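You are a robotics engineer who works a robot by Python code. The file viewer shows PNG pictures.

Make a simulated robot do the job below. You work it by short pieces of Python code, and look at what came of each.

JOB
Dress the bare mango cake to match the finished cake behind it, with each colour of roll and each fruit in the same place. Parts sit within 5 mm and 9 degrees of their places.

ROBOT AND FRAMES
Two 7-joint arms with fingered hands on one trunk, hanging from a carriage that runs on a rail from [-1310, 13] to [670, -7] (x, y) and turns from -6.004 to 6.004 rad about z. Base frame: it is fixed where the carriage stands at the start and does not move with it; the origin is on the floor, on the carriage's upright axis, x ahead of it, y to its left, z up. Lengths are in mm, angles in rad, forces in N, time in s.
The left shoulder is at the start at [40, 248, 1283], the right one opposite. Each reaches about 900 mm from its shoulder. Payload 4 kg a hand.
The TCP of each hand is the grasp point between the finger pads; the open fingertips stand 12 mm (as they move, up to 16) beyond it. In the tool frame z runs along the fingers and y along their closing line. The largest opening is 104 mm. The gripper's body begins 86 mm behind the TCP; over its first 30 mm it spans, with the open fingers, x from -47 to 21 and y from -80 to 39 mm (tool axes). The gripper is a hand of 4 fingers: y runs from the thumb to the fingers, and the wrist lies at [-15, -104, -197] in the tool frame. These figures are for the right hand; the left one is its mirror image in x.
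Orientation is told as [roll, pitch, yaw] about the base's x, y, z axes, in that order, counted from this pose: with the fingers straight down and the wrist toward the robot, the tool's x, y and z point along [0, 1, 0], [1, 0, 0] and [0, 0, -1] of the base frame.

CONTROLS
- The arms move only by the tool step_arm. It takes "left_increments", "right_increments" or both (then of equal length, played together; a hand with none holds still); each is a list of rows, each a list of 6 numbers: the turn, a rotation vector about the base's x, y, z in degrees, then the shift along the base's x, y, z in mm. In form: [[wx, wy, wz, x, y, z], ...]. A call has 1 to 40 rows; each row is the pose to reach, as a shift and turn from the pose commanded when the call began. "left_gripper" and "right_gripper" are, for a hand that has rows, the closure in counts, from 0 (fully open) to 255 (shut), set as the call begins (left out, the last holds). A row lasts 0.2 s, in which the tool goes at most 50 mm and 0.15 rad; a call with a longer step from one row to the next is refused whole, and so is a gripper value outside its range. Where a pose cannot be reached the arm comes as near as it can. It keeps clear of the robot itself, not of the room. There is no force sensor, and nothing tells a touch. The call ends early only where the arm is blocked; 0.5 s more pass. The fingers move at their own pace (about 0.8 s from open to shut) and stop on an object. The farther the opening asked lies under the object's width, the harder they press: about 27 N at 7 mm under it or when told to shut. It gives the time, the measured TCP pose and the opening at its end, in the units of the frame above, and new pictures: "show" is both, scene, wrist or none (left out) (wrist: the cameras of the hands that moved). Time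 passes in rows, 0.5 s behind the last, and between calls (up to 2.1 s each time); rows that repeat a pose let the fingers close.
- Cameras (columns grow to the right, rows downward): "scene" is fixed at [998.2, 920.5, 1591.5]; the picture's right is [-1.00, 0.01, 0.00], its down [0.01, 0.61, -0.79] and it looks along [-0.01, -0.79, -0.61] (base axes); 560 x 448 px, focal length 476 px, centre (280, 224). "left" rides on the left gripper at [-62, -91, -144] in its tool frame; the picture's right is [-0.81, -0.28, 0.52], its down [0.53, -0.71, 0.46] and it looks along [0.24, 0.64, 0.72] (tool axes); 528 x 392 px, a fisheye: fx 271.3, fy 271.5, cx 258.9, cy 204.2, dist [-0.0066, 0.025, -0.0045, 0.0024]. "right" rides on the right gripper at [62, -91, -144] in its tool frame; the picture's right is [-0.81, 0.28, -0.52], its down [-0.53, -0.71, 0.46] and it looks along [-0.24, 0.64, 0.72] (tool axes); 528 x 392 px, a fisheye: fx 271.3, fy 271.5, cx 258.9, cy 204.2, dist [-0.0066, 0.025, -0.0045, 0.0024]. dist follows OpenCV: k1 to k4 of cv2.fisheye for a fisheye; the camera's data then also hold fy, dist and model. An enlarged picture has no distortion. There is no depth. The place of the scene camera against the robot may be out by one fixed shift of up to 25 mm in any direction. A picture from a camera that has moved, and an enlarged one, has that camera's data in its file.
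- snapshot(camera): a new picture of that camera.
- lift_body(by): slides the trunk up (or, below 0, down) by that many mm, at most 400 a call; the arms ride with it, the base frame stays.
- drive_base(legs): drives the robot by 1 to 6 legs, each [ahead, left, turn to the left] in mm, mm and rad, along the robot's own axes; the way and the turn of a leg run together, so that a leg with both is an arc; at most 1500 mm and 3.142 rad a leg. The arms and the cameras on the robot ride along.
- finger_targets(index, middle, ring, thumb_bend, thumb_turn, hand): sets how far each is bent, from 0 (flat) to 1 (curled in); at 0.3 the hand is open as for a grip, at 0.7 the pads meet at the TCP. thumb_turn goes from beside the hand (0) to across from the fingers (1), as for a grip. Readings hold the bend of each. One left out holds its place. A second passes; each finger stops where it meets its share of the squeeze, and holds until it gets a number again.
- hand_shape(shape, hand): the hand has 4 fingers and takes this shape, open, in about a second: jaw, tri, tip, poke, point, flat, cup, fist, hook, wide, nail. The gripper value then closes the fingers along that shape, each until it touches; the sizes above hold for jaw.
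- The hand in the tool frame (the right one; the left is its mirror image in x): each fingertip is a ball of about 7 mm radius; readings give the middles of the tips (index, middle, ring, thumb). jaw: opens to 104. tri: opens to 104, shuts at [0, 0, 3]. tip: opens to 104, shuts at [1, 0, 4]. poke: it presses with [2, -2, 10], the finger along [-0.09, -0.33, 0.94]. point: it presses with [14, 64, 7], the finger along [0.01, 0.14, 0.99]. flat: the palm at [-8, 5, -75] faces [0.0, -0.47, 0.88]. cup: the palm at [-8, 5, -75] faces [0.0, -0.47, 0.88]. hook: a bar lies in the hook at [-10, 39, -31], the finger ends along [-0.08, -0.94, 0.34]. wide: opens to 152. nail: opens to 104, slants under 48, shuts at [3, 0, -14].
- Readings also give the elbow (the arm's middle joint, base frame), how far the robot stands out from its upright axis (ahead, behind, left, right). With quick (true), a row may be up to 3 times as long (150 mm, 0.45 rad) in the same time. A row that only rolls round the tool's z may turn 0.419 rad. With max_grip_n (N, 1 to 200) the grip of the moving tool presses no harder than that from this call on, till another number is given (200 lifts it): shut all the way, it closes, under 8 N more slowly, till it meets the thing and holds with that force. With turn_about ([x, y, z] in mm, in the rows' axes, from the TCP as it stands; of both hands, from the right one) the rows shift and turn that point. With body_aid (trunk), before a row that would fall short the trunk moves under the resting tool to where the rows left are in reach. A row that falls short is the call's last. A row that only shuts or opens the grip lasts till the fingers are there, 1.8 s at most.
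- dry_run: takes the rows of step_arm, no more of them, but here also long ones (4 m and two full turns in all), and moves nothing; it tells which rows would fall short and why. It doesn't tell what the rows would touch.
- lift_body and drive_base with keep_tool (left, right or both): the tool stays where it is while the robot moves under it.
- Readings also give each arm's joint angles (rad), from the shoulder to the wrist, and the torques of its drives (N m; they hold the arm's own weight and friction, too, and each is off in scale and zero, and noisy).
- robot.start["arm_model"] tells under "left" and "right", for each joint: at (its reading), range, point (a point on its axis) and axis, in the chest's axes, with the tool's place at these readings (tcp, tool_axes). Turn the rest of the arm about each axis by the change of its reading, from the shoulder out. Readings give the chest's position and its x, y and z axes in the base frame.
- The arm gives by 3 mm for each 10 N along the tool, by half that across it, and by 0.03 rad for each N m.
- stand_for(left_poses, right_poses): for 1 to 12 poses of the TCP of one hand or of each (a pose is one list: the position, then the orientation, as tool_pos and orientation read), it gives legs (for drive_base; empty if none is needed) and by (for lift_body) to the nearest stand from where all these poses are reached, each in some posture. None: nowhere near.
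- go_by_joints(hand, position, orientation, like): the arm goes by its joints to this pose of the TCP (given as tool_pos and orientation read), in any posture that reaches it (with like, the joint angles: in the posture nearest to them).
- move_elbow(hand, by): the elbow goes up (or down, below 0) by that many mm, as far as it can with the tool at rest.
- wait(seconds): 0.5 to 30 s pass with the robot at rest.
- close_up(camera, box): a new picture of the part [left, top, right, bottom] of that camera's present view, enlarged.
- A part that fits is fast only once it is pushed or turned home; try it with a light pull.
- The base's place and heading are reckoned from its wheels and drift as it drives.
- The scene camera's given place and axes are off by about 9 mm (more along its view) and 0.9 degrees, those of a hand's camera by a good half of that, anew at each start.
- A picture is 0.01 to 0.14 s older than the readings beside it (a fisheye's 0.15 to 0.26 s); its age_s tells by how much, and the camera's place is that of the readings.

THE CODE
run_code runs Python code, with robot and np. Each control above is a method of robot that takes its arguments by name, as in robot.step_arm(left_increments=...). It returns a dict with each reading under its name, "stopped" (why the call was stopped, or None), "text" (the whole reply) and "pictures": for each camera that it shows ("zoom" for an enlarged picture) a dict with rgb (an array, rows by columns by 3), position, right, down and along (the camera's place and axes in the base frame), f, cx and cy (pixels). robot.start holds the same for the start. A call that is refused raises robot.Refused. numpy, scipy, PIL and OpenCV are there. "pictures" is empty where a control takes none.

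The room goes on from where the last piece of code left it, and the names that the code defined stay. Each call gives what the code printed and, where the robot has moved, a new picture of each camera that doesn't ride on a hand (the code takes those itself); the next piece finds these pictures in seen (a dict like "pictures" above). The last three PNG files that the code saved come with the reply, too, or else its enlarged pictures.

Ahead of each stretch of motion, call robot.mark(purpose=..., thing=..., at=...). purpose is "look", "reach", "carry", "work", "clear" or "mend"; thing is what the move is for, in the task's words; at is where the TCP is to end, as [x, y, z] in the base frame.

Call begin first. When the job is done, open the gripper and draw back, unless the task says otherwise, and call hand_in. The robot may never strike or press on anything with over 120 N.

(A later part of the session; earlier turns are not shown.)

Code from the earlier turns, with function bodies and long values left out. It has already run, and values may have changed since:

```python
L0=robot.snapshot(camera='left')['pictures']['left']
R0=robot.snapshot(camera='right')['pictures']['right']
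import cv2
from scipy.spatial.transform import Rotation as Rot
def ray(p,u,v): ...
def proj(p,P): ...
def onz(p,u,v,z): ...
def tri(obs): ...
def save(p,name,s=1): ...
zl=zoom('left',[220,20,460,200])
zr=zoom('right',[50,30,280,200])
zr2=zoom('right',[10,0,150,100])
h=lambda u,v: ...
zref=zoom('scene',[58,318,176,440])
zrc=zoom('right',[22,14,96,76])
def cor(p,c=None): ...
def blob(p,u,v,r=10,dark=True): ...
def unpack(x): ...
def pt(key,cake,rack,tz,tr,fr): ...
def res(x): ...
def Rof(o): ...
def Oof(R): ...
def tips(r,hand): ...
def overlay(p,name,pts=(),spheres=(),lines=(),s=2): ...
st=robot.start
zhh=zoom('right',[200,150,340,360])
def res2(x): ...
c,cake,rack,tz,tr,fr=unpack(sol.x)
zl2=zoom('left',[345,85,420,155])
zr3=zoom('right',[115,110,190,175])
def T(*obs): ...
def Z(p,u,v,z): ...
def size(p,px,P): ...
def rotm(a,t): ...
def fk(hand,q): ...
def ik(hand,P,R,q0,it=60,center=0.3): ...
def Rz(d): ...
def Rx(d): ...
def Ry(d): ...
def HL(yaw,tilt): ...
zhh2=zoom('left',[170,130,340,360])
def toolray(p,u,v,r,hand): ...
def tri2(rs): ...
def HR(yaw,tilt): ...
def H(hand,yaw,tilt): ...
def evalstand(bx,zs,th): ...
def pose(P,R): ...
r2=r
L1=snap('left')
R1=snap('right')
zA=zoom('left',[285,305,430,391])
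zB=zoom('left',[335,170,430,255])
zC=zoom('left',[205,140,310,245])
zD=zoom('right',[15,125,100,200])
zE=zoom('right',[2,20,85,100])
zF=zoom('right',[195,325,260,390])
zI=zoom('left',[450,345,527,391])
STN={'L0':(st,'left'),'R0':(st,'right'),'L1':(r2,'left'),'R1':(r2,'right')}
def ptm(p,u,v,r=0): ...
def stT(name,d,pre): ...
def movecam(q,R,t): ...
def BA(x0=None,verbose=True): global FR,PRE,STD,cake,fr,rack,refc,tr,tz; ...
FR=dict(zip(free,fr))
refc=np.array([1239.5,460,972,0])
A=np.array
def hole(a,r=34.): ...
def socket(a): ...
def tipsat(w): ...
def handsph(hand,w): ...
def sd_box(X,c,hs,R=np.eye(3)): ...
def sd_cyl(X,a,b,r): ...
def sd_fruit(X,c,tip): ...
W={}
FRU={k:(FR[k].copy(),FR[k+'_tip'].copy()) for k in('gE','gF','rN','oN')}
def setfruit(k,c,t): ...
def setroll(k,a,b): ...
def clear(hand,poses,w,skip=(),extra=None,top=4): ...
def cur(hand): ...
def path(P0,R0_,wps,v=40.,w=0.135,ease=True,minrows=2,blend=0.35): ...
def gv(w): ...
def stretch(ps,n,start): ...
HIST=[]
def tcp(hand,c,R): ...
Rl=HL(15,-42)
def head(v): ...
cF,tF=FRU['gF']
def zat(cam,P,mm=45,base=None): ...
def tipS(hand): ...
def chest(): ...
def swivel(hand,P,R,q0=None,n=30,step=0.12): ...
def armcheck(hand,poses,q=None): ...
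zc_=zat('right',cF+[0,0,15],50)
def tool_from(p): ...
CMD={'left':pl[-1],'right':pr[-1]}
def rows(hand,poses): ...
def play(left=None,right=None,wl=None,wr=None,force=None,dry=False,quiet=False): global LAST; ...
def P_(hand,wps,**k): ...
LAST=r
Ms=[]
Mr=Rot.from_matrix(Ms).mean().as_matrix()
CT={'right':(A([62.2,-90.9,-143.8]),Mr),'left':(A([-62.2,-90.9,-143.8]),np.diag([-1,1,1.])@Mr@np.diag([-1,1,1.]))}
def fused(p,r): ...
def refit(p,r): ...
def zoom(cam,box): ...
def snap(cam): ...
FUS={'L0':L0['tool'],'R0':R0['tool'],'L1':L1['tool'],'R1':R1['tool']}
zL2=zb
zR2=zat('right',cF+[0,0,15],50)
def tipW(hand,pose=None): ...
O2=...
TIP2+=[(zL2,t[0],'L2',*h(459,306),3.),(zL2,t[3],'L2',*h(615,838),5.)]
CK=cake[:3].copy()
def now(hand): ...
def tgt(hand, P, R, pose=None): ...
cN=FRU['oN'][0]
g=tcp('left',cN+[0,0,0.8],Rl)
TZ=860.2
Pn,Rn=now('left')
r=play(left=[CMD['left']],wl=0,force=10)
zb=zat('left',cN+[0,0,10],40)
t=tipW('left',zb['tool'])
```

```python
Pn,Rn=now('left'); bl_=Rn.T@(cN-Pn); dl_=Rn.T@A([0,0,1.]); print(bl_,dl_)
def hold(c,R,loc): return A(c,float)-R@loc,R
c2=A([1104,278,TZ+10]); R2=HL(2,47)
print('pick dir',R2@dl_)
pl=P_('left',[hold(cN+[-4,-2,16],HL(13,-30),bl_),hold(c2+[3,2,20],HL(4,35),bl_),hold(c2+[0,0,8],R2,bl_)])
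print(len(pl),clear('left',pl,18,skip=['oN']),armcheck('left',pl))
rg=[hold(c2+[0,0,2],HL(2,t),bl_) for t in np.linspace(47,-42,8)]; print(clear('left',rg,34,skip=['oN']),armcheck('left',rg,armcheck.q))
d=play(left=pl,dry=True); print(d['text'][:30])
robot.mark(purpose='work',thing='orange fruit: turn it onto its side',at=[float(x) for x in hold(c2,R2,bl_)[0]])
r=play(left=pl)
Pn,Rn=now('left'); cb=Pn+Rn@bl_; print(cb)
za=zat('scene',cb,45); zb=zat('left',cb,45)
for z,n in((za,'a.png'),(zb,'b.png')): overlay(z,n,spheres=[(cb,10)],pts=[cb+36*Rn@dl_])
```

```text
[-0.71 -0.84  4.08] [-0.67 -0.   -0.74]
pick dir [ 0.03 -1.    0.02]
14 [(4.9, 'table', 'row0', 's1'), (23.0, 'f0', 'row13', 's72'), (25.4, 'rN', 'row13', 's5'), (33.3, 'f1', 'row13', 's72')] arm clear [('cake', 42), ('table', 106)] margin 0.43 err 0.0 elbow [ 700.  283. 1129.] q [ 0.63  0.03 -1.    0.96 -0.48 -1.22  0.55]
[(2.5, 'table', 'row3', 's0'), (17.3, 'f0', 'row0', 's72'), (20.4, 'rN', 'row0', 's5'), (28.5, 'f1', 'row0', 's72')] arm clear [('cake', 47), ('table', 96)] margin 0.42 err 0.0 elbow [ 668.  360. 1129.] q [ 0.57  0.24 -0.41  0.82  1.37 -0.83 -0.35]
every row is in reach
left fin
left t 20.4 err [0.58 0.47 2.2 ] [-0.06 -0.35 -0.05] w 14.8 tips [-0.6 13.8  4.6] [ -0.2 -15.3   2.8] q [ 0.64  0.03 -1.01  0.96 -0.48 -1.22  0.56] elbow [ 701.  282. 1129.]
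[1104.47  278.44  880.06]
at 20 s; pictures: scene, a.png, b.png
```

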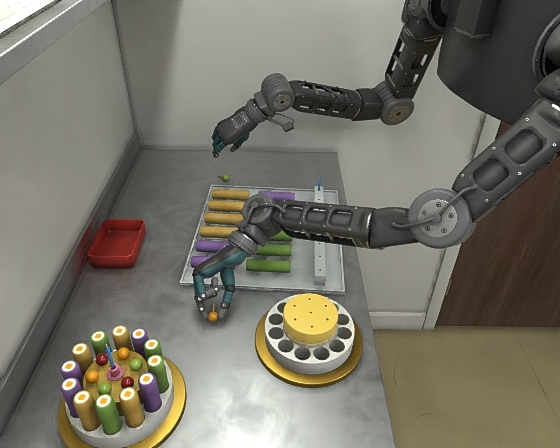

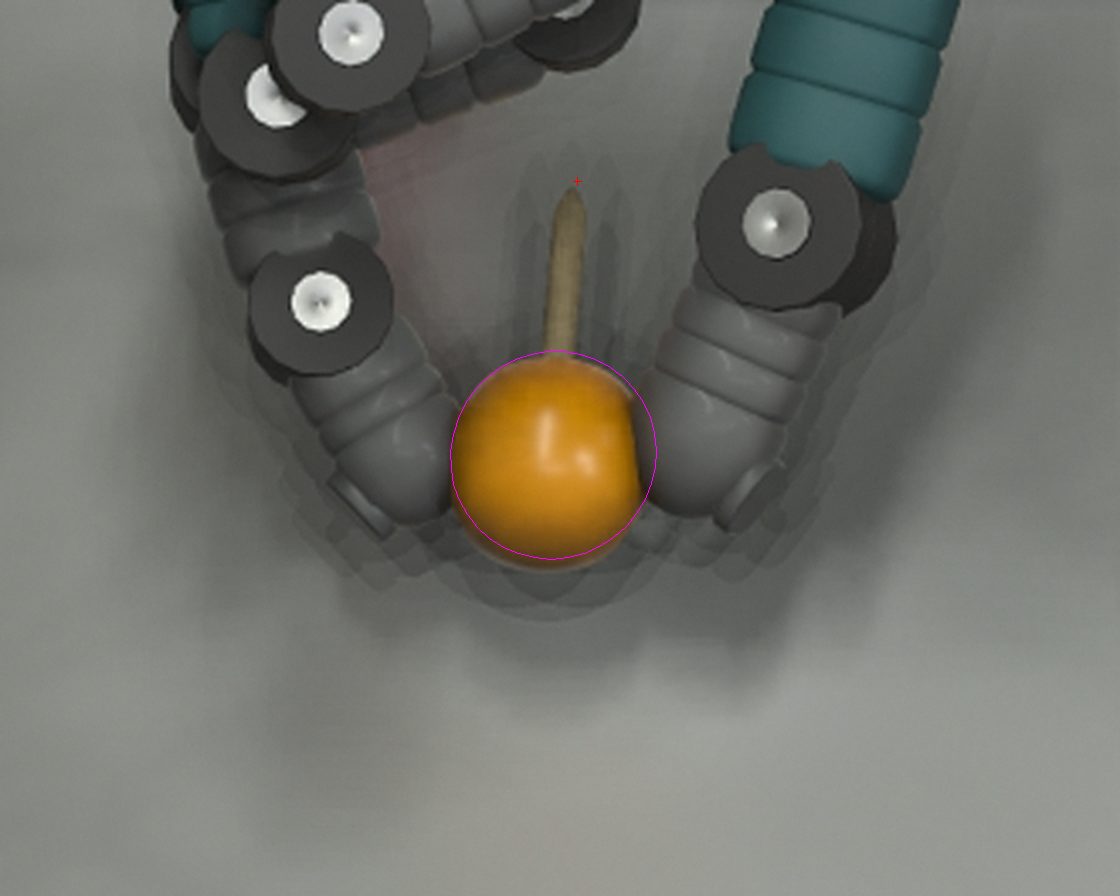

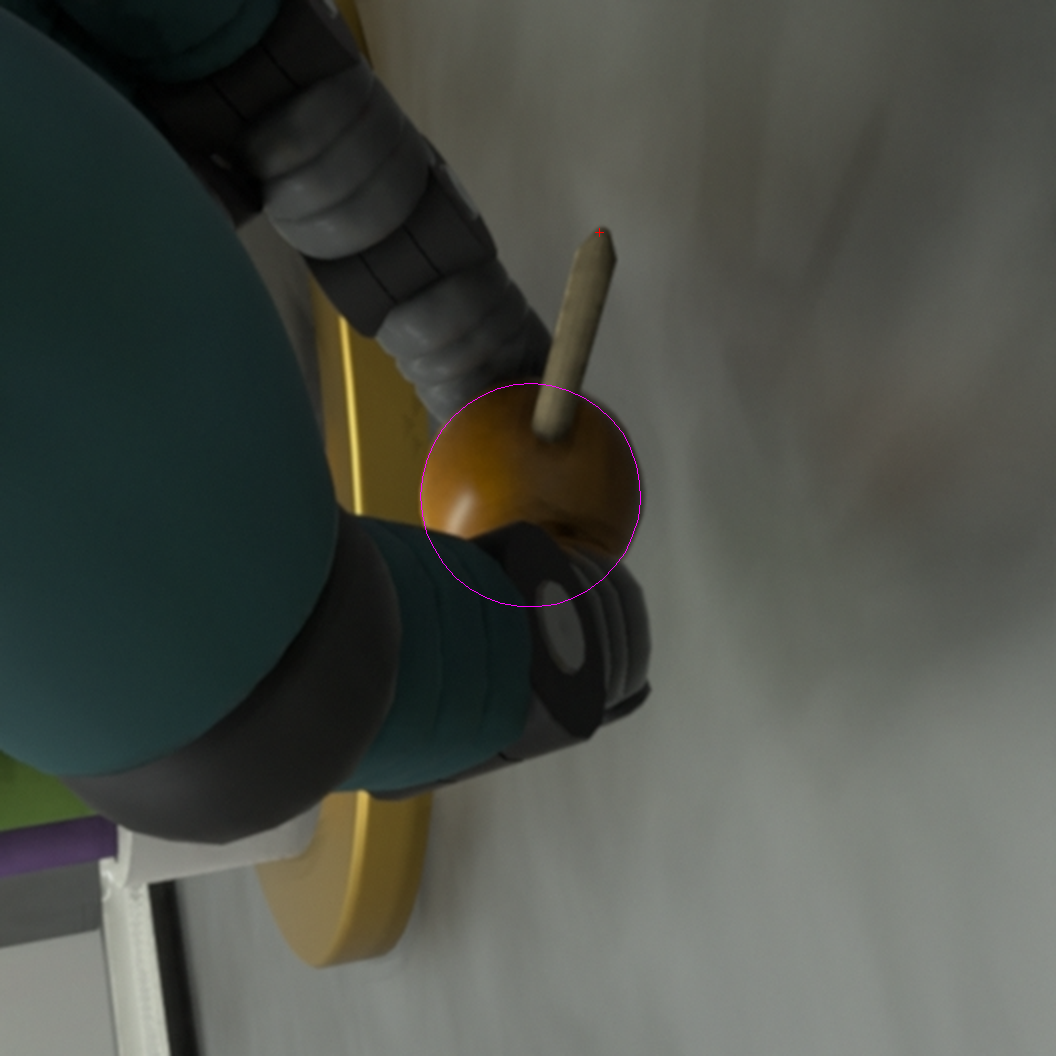

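```python
def handsph(hand,w):
    w=max(w-3,0); f=min(w/104,1); S=[]
    ti=A([-0.7,w/2+7,4.]); tt=A([0,-w/2-7.7,3.2])
    def cap(a,b,ra,rb,n):
        for s in np.linspace(0,1,n): S.append(np.r_[A(a)*(1-s)+A(b)*s,ra*(1-s)+rb*s])
    S.append(np.r_[ti,7.2]); S.append(np.r_[tt,8.])
    dip=ti+A([-2,11-17.5*f,-12]); pip=A([-6,27+17*f,-33.5]); ip=tt+A([0,-11.5+16.5*f,-17]); m=A([-2,-27-16*f,-48])
    cap([-12.5,31,-78],pip,10,10,5); cap(pip,dip,10,8.3,4); cap(dip,ti*0.75+dip*0.25,8.3,7.5,2)
    cap([0,-35,-90.],m,16,12,5); cap(m,ip,11,10,4); cap(ip,tt*0.75+ip*0.25,10,8.5,2)
    cap([9,34,-79],[13,30,-30],10,10,6); cap([13,30,-30],[10,3,-27],10,7.5,4); cap([10,3,-27],[9.6,-4,-47],7.5,7,3)
    cap([31,30,-78],[32,25,-32],10,10.5,6); cap([32,25,-32],[27,-5,-35],10.5,7.5,4); cap([27,-5,-35],[25,-6,-54],7.5,7,3)
    for x in(-6,13,32): cap([x,22,-86],[15+(x-13)*0.7,-50,-128],16,18,5)
    cap([15,-62,-140],[15,-104,-197],36,42,4)
    cap([-18,-75,-148],[-66,-100,-156],10,10,5); S.append([-68,-100,-156,22])
    S=A(S,float)
    if hand=='right': S[:,0]*=-1
    return S
r=play(left=P_('left',[tgt('left',Pn-[0,0,cb[2]-0.3-(TZ+10.0)],Rn)],v=8))
Pn,Rn=now('left'); cb=Pn+Rn@bl_; print(cb)
r=play(left=[CMD['left']],wl=36)
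za=zat('scene',cb,45); zb=zat('left',cb,45)
for z,n in((za,'a.png'),(zb,'b.png')): overlay(z,n,spheres=[(cb,10)],pts=[cb+36*Rn@dl_])
```

```text
left t 21.4 err [ 1.18 -1.23  2.36] [-0.24 -0.29 -0.05] w 14.8 tips [-0.6 13.8  4.6] [  1.2 -14.5   2.7] q [ 0.64  0.02 -1.01  0.91 -0.49 -1.2   0.59] elbow [ 702.  283. 1131.]
[1104.55  276.94  870.66]
left t 22.8 err [ 0.08 -0.83 -0.64] [-0.18 -0.29 -0.05] w 35.6 tips [ 0.2 25.1  4. ] [  0.7 -26.6   2.8] q [ 0.64  0.02 -1.01  0.91 -0.49 -1.19  0.59] elbow [ 702.  283. 1131.]
at 23 s; pictures: scene, a.png, b.png
```

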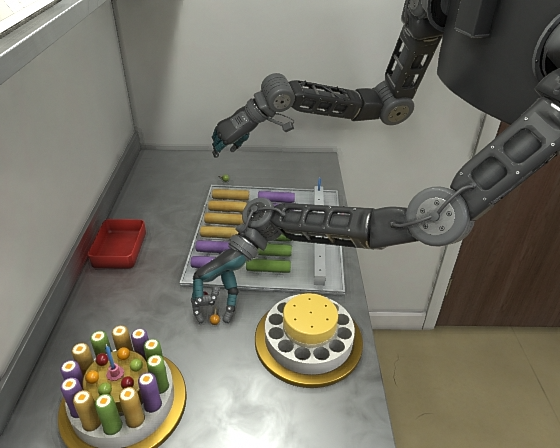

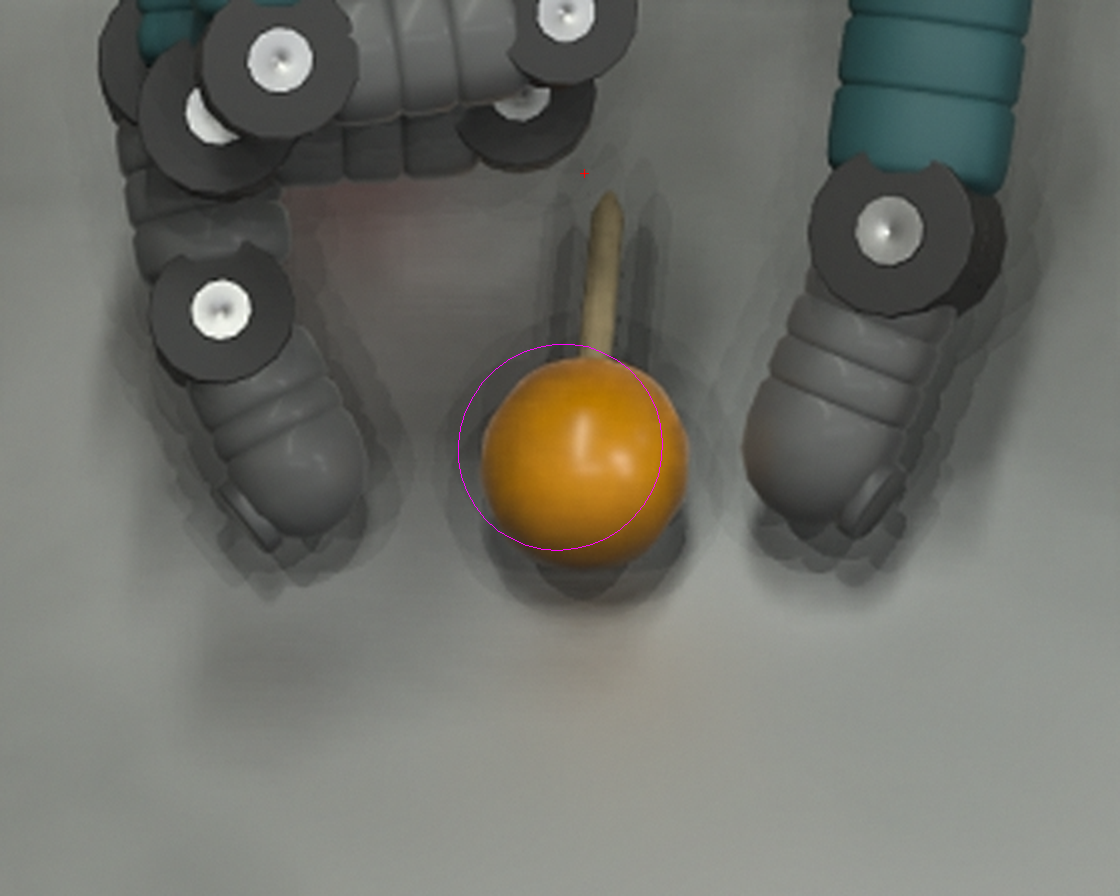

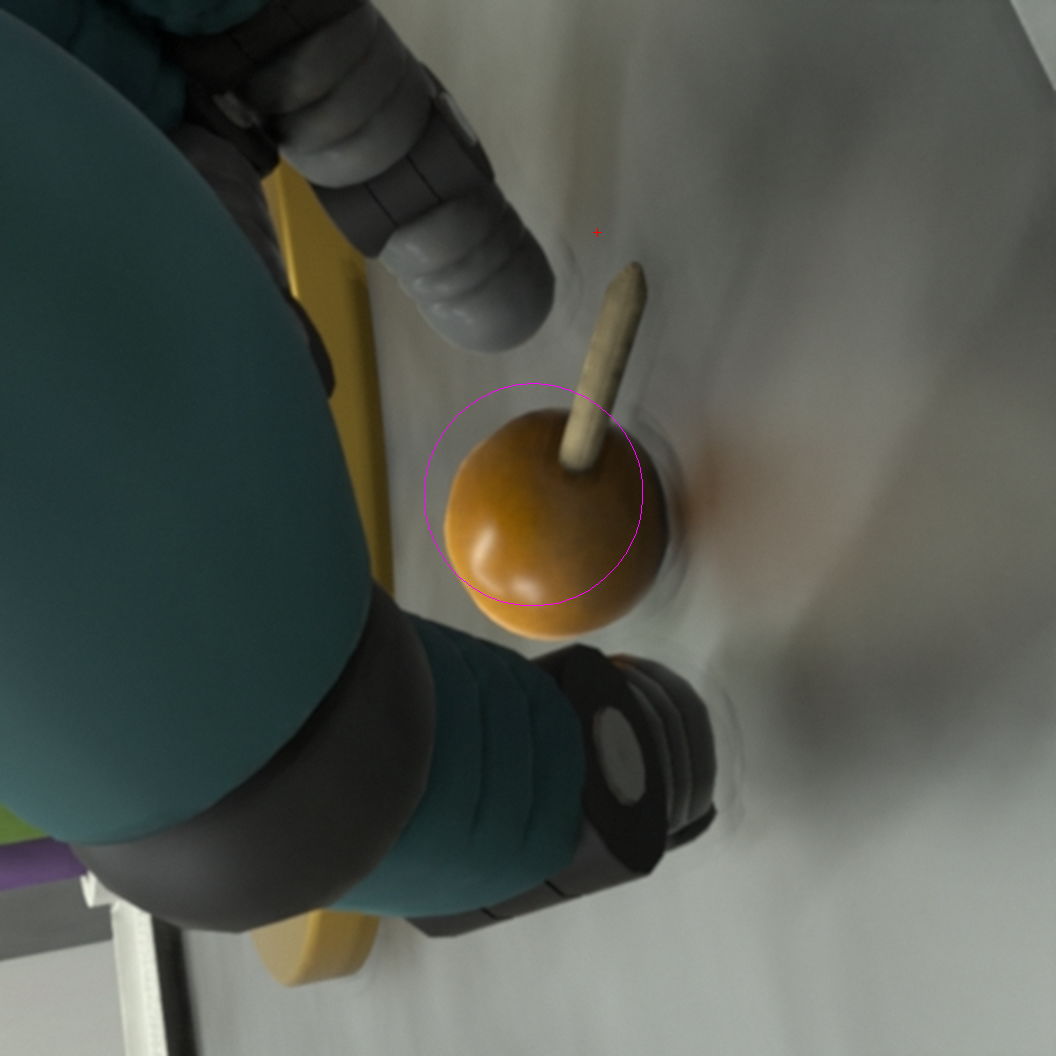

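```python
from scipy.ndimage import map_coordinates, gaussian_filter
from scipy.optimize import minimize
HUE={'o':(17,8),'g':(42,10),'r':(176,9),'G':(45,12),'P':(137,14),'Y':(20,7),'pink':(169,9),'blue':(105,10)}
def prep(p):
    if 'im' not in p:
        p['im']=gaussian_filter(p['rgb'].astype(float),(0.8,0.8,0)); p['hsv']=cv2.cvtColor(p['im'].astype(np.uint8),cv2.COLOR_RGB2HSV).astype(float)
    return p['im']
def samp(img,uv): return np.stack([map_coordinates(img[...,c],[uv[...,1],uv[...,0]],order=1,mode='nearest') for c in range(img.shape[2])],-1)
def huemask(p,col,smin=70):
    prep(p); h0,hw=HUE[col]; dh=np.abs((p['hsv'][...,0]-h0+90)%180-90)
    return ((dh<hw)&(p['hsv'][...,1]>smin)).astype(float)[...,None]
def sphere_outline(q,P,r,n=60):
    w=A(P)-q['position']; d=np.linalg.norm(w); w/=d; a=np.cross(w,[0.1,0.2,1]); a/=np.linalg.norm(a); b=np.cross(w,a); t=np.linspace(0,2*np.pi,n,endpoint=False)
    return proj(q,A(P)-w*r*r/d+r*np.sqrt(1-(r/d)**2)*(np.outer(np.cos(t),a)+np.outer(np.sin(t),b)))
def fit_ball(p,c0,col,r=10.15,mm=5):
    q=cor(p); im=prep(p); m=huemask(p,col); u0=proj(q,c0); C=sphere_outline(q,c0,r); N=C-u0; rad=np.linalg.norm(N,axis=1); N/=rad[:,None]
    def sc(d):
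        X=C+np.asarray(d)[...,None,:]; e=np.linalg.norm(samp(im,X-1.5*N)-samp(im,X+1.5*N),axis=-1)
        return (np.tanh(e/50)*samp(m,X-3.5*N)[...,0]).mean(-1)
    k=int(mm*rad.mean()/r); G=np.stack(np.meshgrid(np.arange(-k,k+1),np.arange(-k,k+1)),-1).reshape(-1,2).astype(float)
    d0=G[sc(G).argmax()]; o=minimize(lambda d:-sc(d),d0,method='Nelder-Mead',options=dict(initial_simplex=d0+A([[0,0],[.7,0],[0,.7]])))
    return u0+o.x,-o.fun
def fkpose(hand,r=None):
    r=r or LAST; Pk,Rk,_,_=fk(hand,r[hand+'_joint angles']); Ax=A(r['chest axes']); return Ax.T@Pk+A(r['chest position']),Ax.T@Rk
ua,s1=fit_ball(za,cb,'o'); ub,s2=fit_ball(zb,cb,'o'); print(ua*2,s1,ub*2,s2)
print('scene on table',Z(za,*ua,TZ+10.0),'stereo',T((za,*ua),(zb,*ub)),'tip',T((za,*h(610,192)),(zb,*h(637,262))))
raw=zb['raw']; print('read',cur('left')[0],'cam',tool_from(raw)[0],'fk',fkpose('left')[0],'cmd',CMD['left'][0])
for r in HIST[1:]: print(r['t'],fkpose('left',r)[0]-A(r['left_tool_pos']),r['chest position'])
```

```text
[583.89 460.3 ] 0.6042550799597551 [556.59 521.2 ] 0.7576361113872581
scene on table [1102.11  278.3   870.2 ] stereo (array([1102.02,  277.56,  869.13]), [0.3, 0.3]) tip (array([1103.04,  241.41,  868.9 ]), [0.2, 0.2])
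read [1105.   274.7  871.3] cam [1105.    274.93  871.88] fk [1105.87  274.31  872.  ] cmd [1104.92  275.53  871.94]
12.3 [ 1.17  0.41 -1.88] [524.0, -5.9, 1381.7]
13.5 [ 0.42 -1.1  -0.53] [524.0, -5.9, 1381.7]
15.4 [ 0.11 -0.9  -0.84] [524.0, -5.9, 1381.7]
17.1 [ 0.21 -0.6  -0.77] [524.0, -5.9, 1381.7]
20.4 [ 0.16 -1.58 -1.57] [524.0, -6.0, 1382.7]
21.4 [-0.15 -0.38 -1.63] [524.0, -5.9, 1382.7]
22.8 [ 0.87 -0.39  0.7 ] [524.0, -5.9, 1382.7]
at 23 s; pictures: none, as the robot has not moved
```

```python
FKB={'left':[A([0.4,-0.6,-0.6])]*4,'right':[A([0.4,-0.3,0.2])]*3}; FKT={}
def fused(p,r):
    hand=p['cam']; R1_=Rof(r[hand+'_orientation']); P1=A(r[hand+'_tool_pos'])
    raw=p.get('raw',p); _,R2=tool_from(raw); P3,R3=fkpose(hand,r); R=Rot.from_matrix([R1_,R2,R3]).mean().as_matrix()
    P2=raw['position']-R@CT[hand][0]; P12=(P1+P2)/2; key=(hand,tuple(r[hand+'_joint angles']))
    if key not in FKT: FKT[key]=1; FKB[hand].append(P3-P12)
    return 0.62*P12+0.38*(P3-np.mean(FKB[hand][-12:],0)),R
setfruit('oN',[1102.1,278.1,870.2],[1103.1,242,870])
PC={'left':A([-0.3,-0.8,3.7]),'right':A([0.3,-0.8,3.7])}
cN=FRU['oN'][0]; Rl=HL(1.6,-42); g=tcp('left',cN+[0,0,0.3],Rl)
bias=A([0.5,-1,1.5])   # typical steady offset of this arm out here
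wps=[tcp('left',cN+[0,0,4],HL(1.6,t)) for t in(35,10,-15,-35)]+[(g[0]-bias,g[1])]
pl=P_('left',wps); print(len(pl),clear('left',pl,36),armcheck('left',pl))
robot.mark(purpose='reach',thing='orange fruit, from behind its pick',at=[float(x) for x in g[0]])
r=play(left=pl)
zb=zat('left',cN,40); ub,s2=fit_ball(zb,cN,'o'); Pn,Rn=zb['tool']; cb=Z(zb,*ub,870.2); print(s2,cb,'ball in tool',Rn.T@(cN-Pn),Rn.T@(cb-Pn),'to go',g[0]-Pn)
t=tipW('left',zb['tool']); overlay(zb,'b.png',spheres=[(t[0],7),(t[3],8),(cN,10)],pts=[FRU['oN'][1]])
```

```text
14 [(1.0, 'table', 'row13', 's1'), (4.1, 'oN', 'row0', 's1'), (21.8, 'rN', 'row0', 's5'), (23.9, 'f0', 'row0', 's74')] arm clear [('cake', 45), ('table', 92)] margin 0.45 err 0.0 elbow [ 669.  358. 1130.] q [ 0.57  0.24 -0.4   0.8   1.38 -0.84 -0.37]
left t 26.1 err [ 1.28 -0.12  1.85] [-0.23 -0.01  0.  ] w 35.2 tips [ 0.2 25.1  4. ] [  0.7 -26.6   2.8] q [ 0.56  0.23 -0.37  0.81  1.35 -0.85 -0.37] elbow [ 668.  357. 1128.]
0.5758046095684474 [1101.98  277.9   870.2 ] ball in tool [-0.03 -0.99  4.63] [-0.17 -1.11  4.76] to go [-0.17 -0.44 -0.56]
at 26 s; pictures: scene, b.png
```

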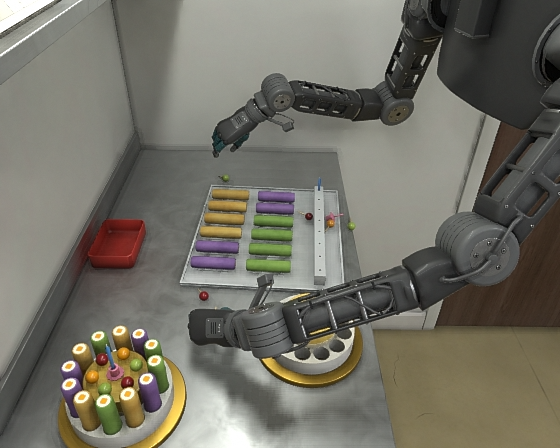

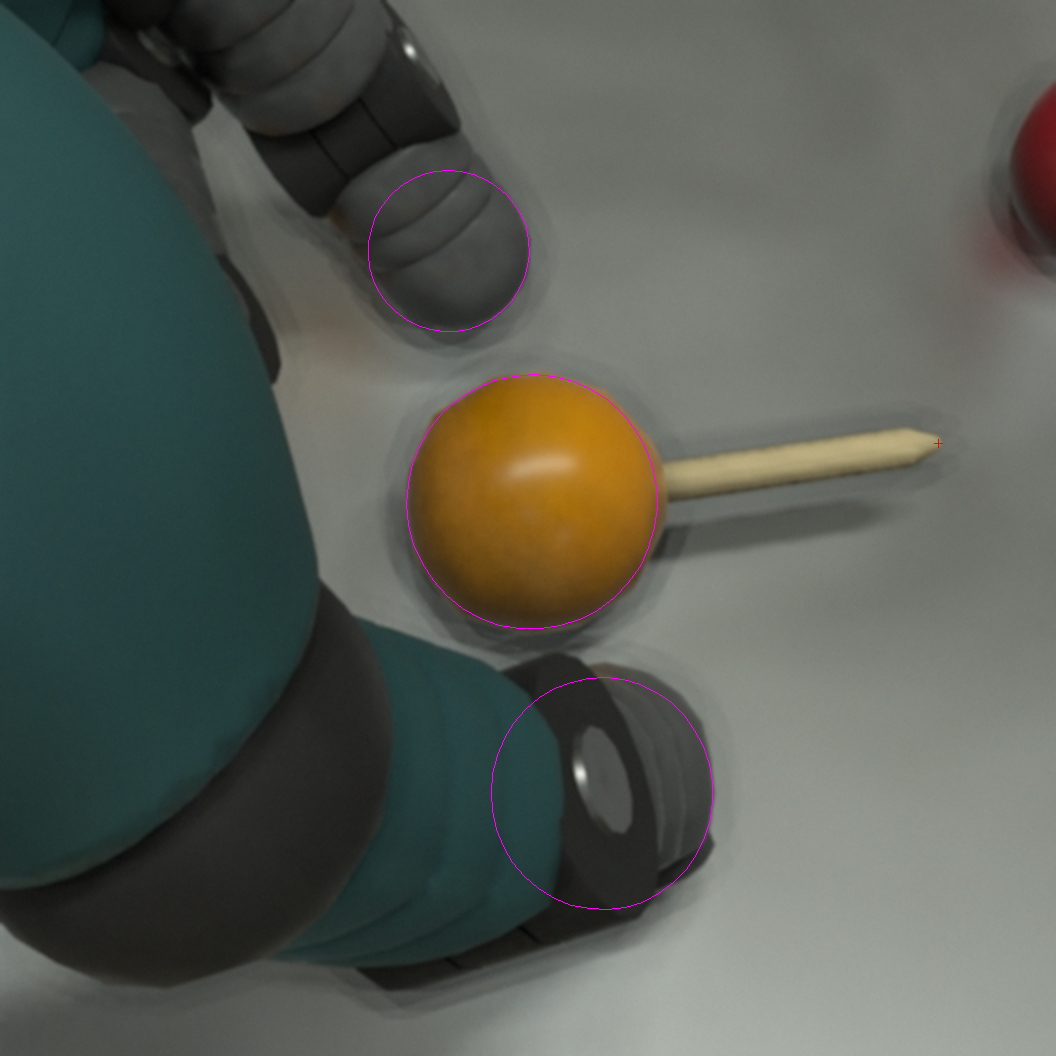

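```python
def align(Rguess,dl,to=A([0,0,-1.])):
    d=Rguess@dl; d/=np.linalg.norm(d); ax=np.cross(d,to); s=np.linalg.norm(ax)
    return Rguess if s<1e-9 else rotm(ax,np.arctan2(s,d@to))@Rguess
def unit(v): v=A(v,float); return v/np.linalg.norm(v)
def fruit_extra(bl,dl): return A([np.r_[bl,10.2]]+[np.r_[bl+s*dl,2] for s in(16,22,28,34)])
r=play(left=[CMD['left']],wl=0,force=10)
Pn,Rn=now('left'); bl_=Rn.T@(cN-Pn); dl_=Rn.T@unit(FRU['oN'][1]-cN); print(bl_,dl_)
W.pop('oN'); Hl=hole(30); Rp=align(HL(0,48),dl_)
pl=P_('left',[hold(cN+[-5,0,35],HL(1,-36),bl_),hold(A([1035,305,1000]),HL(0,10),bl_),hold(Hl+[8,-2,68],HL(0,42),bl_),hold(Hl+[0,0,42],Rp,bl_)])
print(len(pl),clear('left',pl[1:],18,extra=fruit_extra(bl_,dl_)),armcheck('left',pl))
d=play(left=pl,dry=True); print(d['text'][:30]); assert d['text'].startswith('every')
robot.mark(purpose='carry',thing='orange fruit',at=[float(x) for x in hold(Hl+[0,0,10],Rp,bl_)[0]])
r=play(left=pl)
def lookfruit(hand,Hl,mm=38):
    Pn,Rn=now(hand); cb=Pn+Rn@bl_; tp=cb+36*Rn@dl_
    za=zat('scene',(cb+Hl)/2,mm); zb=zat(hand,(cb+Hl)/2,mm)
    for z,n in((za,'a.png'),(zb,'b.png')): overlay(z,n,spheres=[(cb,10)],pts=[tp,Hl])
    print('predicted tip - hole',tp-Hl); return za,zb,cb,tp
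za,zb,cb,tp=lookfruit('left',Hl)
```

```text
left t 27.6 err [1.08 0.28 1.55] [-0.17 -0.    0.  ] w 14.3 tips [-0.7 12.1  3.3] [ -0.3 -16.5   2.5] q [ 0.56  0.23 -0.37  0.81  1.34 -0.85 -0.37] elbow [ 668.  357. 1128.]
[-0.81 -0.62  4.7 ] [-0.74 -0.    0.68]
14 [(5.6, 'cake', 'row12', 's79'), (41.1, 'table', 'row0', 's75'), (50.8, 'rN', 'row0', 's79'), (65.6, 'ref', 'row0', 's60')] arm clear [('cake', 60), ('table', 118)] margin 0.40 err 0.0 elbow [ 583.  443. 1139.] q [ 0.45  0.63 -1.06  1.96 -0.31 -1.61  0.47]
every row is in reach
left fin
left t 30.8 err [-0.08  1.11  3.62] [-0.1  -0.43 -0.17] w 13.5 tips [-0.7 12.1  3.3] [ -0.9 -17.1   3.6] q [ 0.45  0.63 -1.06  1.97 -0.31 -1.61  0.47] elbow [ 580.  445. 1137.]
predicted tip - hole [0.07 0.75 9.5 ]
at 31 s; pictures: scene, a.png, b.png
```

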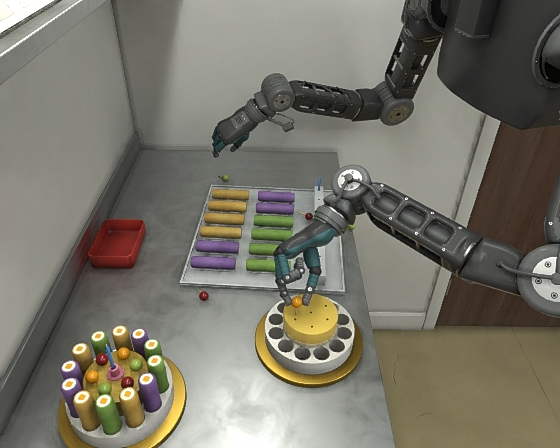

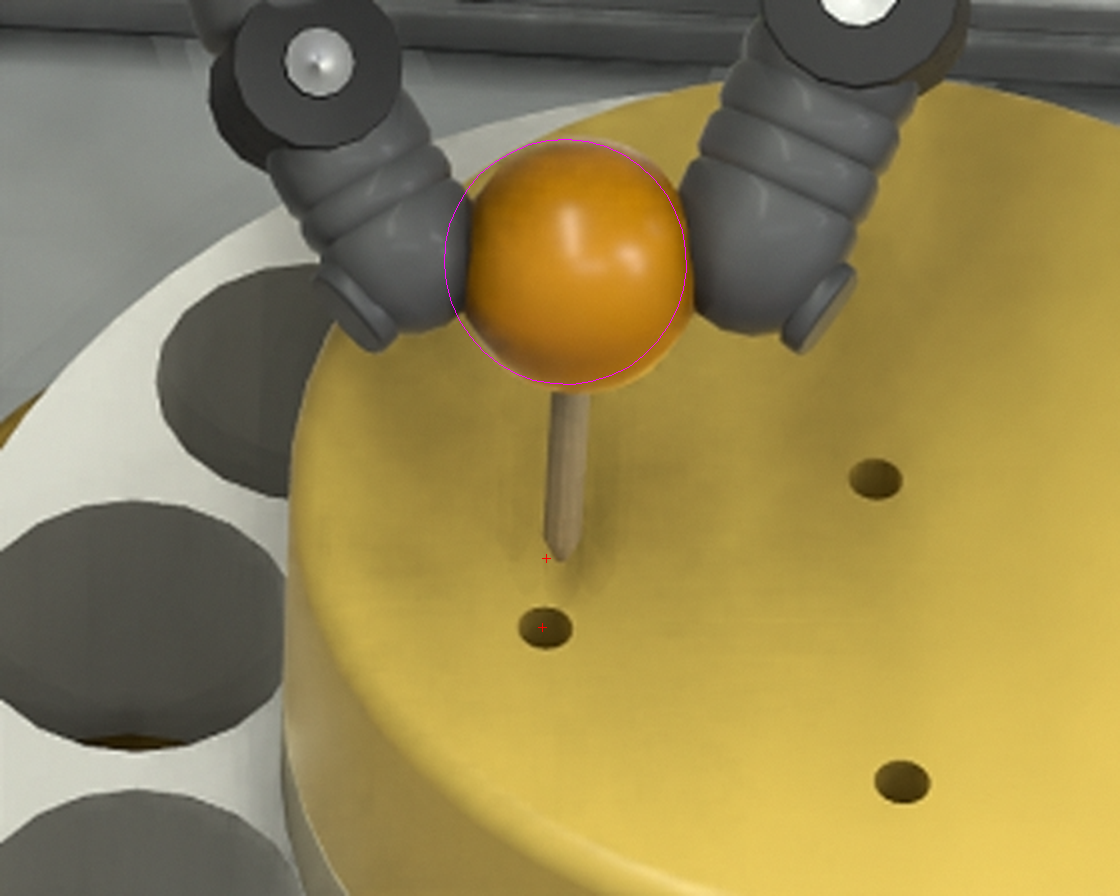

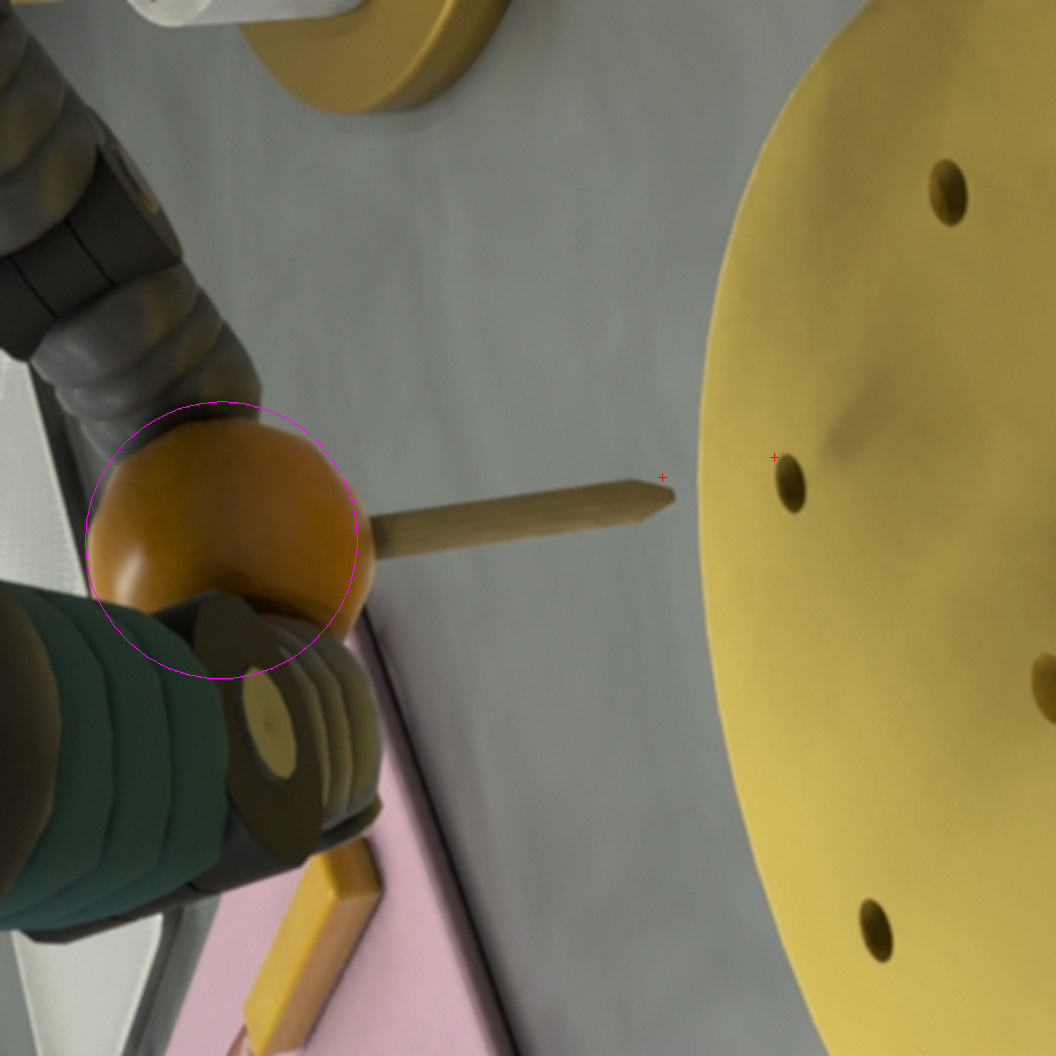

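```python
def anchored(p,Hl,uv):
    q=cor(p); o,d=ray(q,*uv); v=A(Hl)-o; q['position']=q['position']+(v-d*(v@d)); return q
def relfruit(za,zb,Hl,ha,hb,ta,tb,cb,col):
    qa=anchored(za,Hl,h(*ha)); qb=anchored(zb,Hl,h(*hb))
    tp,e1=tri([(qa,*h(*ta)),(qb,*h(*tb))])
    ua,s1=fit_ball(za,cb,col,mm=3); ub,s2=fit_ball(zb,cb,col,mm=3); c,e2=tri([(qa,*ua),(qb,*ub)])
    d=unit(tp-c); print('tip-hole',tp-Hl,e1,'ball-hole',c-Hl,e2,'scores %.2f %.2f'%(s1,s2),'len %.1f tilt %.1f'%(np.linalg.norm(tp-c),np.degrees(np.arccos(-d[2]))))
    return tp,c,d
def nudge(hand,pivot,to,d=None,v=6):
    # move so that the held point 'pivot' goes to 'to', and direction d (if given) turns straight down
    Pc,Rc=CMD[hand]; Pm,Rm=now(hand); dR=np.eye(3) if d is None else align(np.eye(3),d)
    off=Pm-pivot
    return (Pc+(A(to)-pivot)+(dR@off-off), dR@Rc)
tp,c,d=relfruit(za,zb,Hl,(545,628),(790,483),(561,562),(676,495),cb,'o')
Pn,Rn=now('left'); bl_=Rn.T@(c-Pn); dl_=Rn.T@d
r=play(left=P_('left',[nudge('left',tp,Hl+[0,0,2],d)],v=6))
za,zb,cb,tp=lookfruit('left',Hl,30)
```

```text
tip-hole [-0.27  0.53  9.46] [0.8, 0.8] ball-hole [-0.27  0.73 45.9 ] [0.9, 0.9] scores 0.53 0.45 len 36.4 tilt 0.3
left t 31.8 err [1.05 1.16 1.4 ] [-0.08 -0.37 -0.06] w 13.5 tips [-0.7 12.1  3.3] [ -0.9 -17.1   3.6] q [ 0.45  0.62 -1.07  1.95 -0.33 -1.59  0.48] elbow [ 579.  438. 1136.]
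predicted tip - hole [0.19 0.58 0.61]
at 32 s; pictures: scene, a.png, b.png
```

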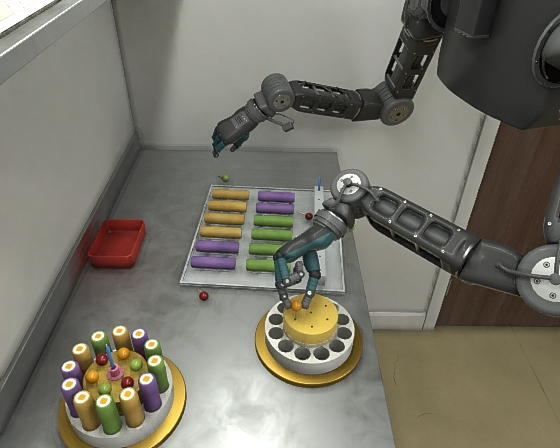

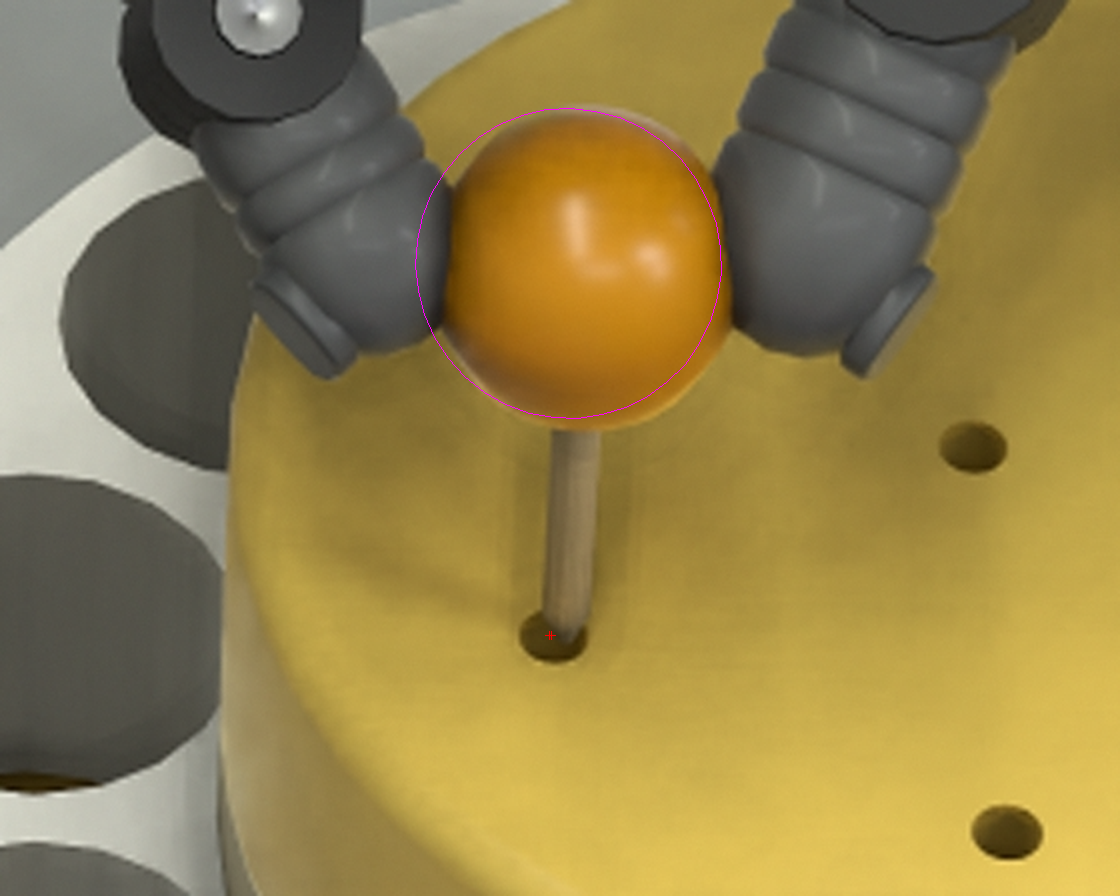

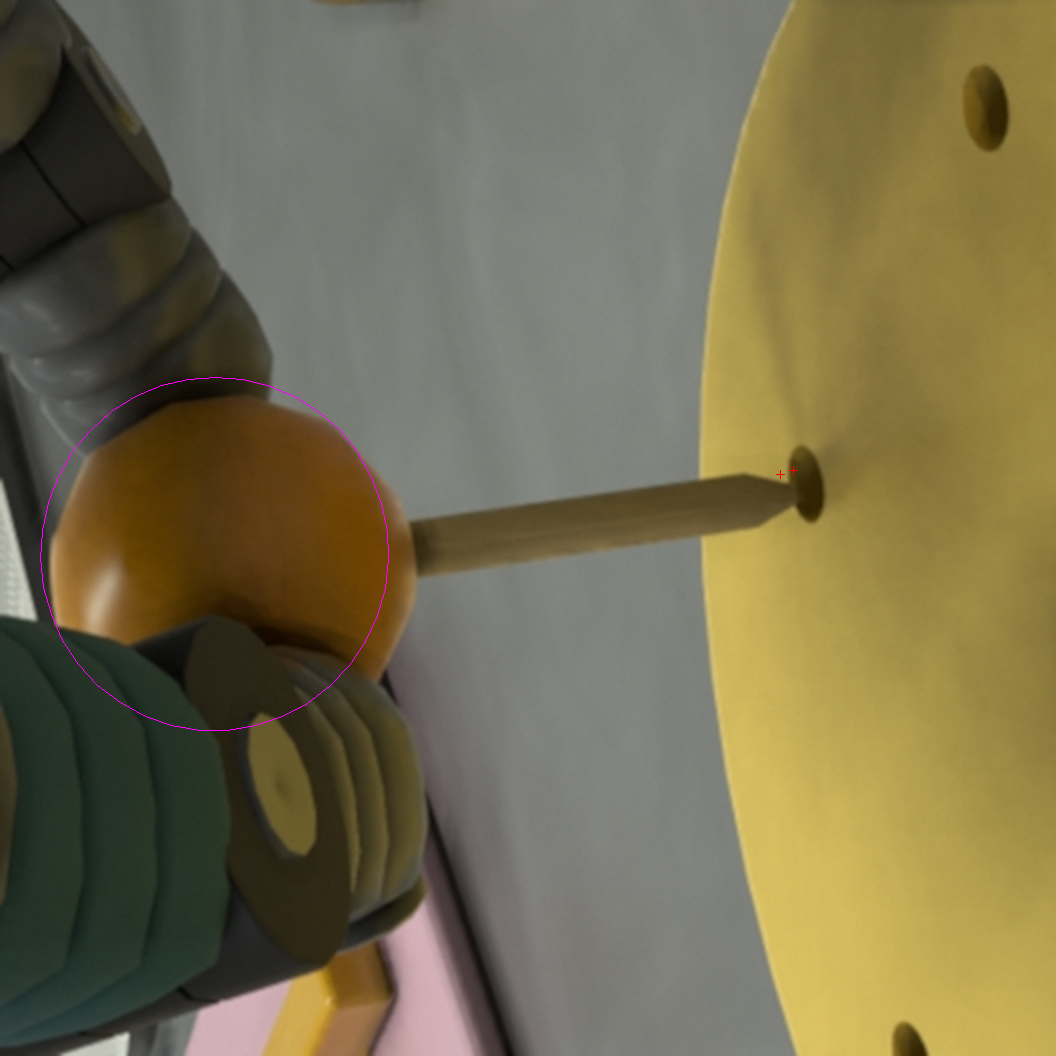

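```python
tp,c,d=relfruit(za,zb,Hl,(553,636),(806,484),(567,638),(801,492),cb,'o')
Pc,Rc=CMD['left']; e=(Hl-tp)*[1,1,0]; depth=c[2]-(Hl[2]+10.3)
robot.mark(purpose='work',thing='orange fruit: push its pick into the cake',at=[float(x) for x in Pc+e-[0,0,depth]])
r=play(left=P_('left',[(Pc+e-[0,0,2],Rc),(Pc+e-[0,0,depth],Rc)],v=5))
print(r['left_joint torques'])
za,zb,cb,tp=lookfruit('left',Hl,30)
```

```text
tip-hole [-0.66  0.3   0.36] [0.3, 0.3] ball-hole [-0.48  0.68 36.6 ] [0.3, 0.3] scores 0.42 0.43 len 36.2 tilt 0.7
left t 33.4 err [0.6  0.46 1.4 ] [ 0.04 -0.26 -0.06] w 13.6 tips [-0.7 12.1  3.3] [ -0.8 -17.2   3.3] q [ 0.43  0.6  -1.09  1.88 -0.36 -1.55  0.52] elbow [ 584.  434. 1129.]
[7.55, 2.04, 5.12, 4.74, -0.41, 0.07, 0.16]
predicted tip - hole [  0.86  -0.69 -25.36]
at 33 s; pictures: scene, a.png, b.png
```

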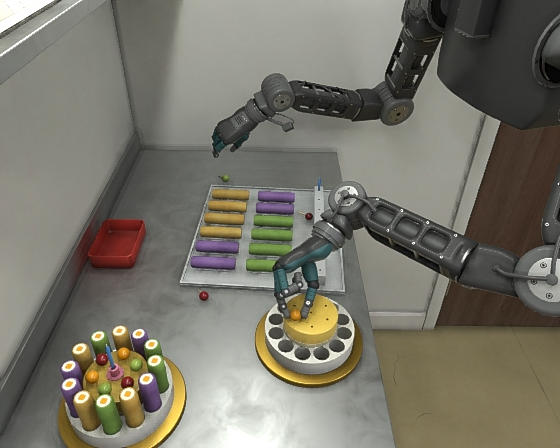

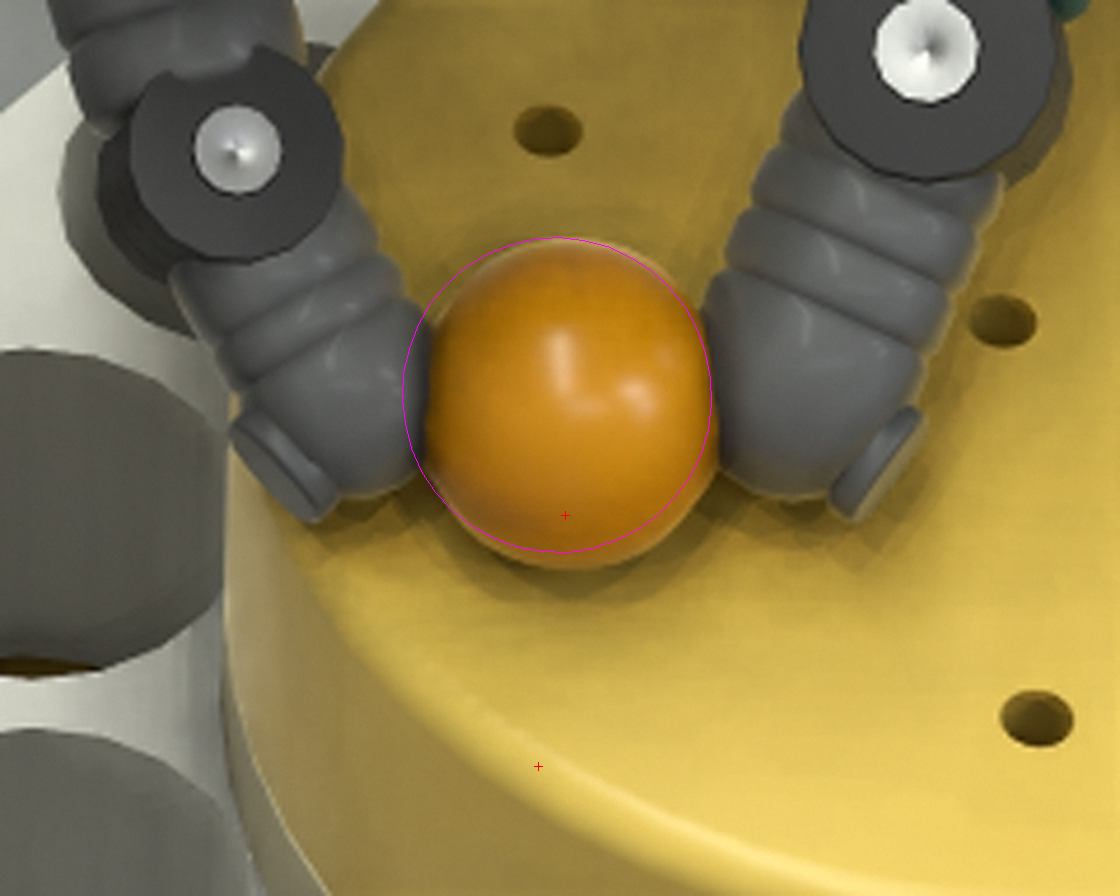

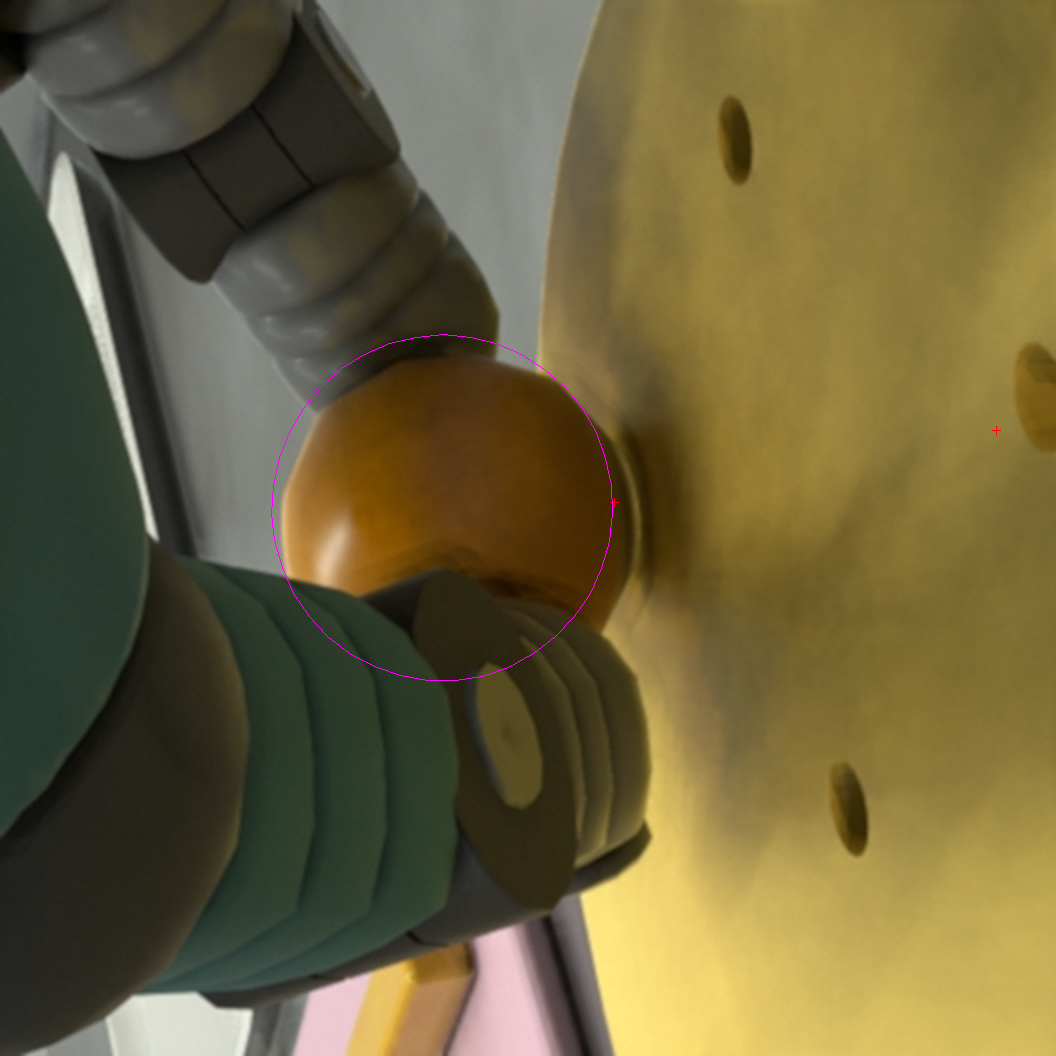

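```python
def height_on(p,uv,Hl):
    o,d=ray(cor(p),*uv); t=((A(Hl)-o)[:2]@d[:2])/(d[:2]@d[:2]); X=o+t*d; return X-Hl
ua,s=fit_ball(za,cb,'o',mm=3); print('placed',height_on(za,ua,Hl),s)
for a,col in((320,'r'),(140,'r'),(200,'g'),(80,'g'),(260,'o'),(20,'o')):
    Hr=A([refc[0],refc[1],CK[2]])+34*A([np.cos(np.radians(a)+refc[3]),np.sin(np.radians(a)+refc[3]),0])
    u,s=fit_ball(zref,Hr+[0,0,10.5],col,mm=3); print(a,height_on(zref,u,Hr),round(s,2))
```

```text
placed [ 0.05 -0.   10.21] 0.48561008777383136
320 [-0.12 -0.07 11.38] 0.51
140 [ 0.65  0.33 11.74] 0.42
200 [-0.31 -0.14 11.82] 0.4
80 [-0.11 -0.07 11.83] 0.61
260 [-0.17 -0.08 11.64] 0.68
20 [-0.11 -0.06 11.38] 0.55
at 33 s; pictures: none, as the robot has not moved
```

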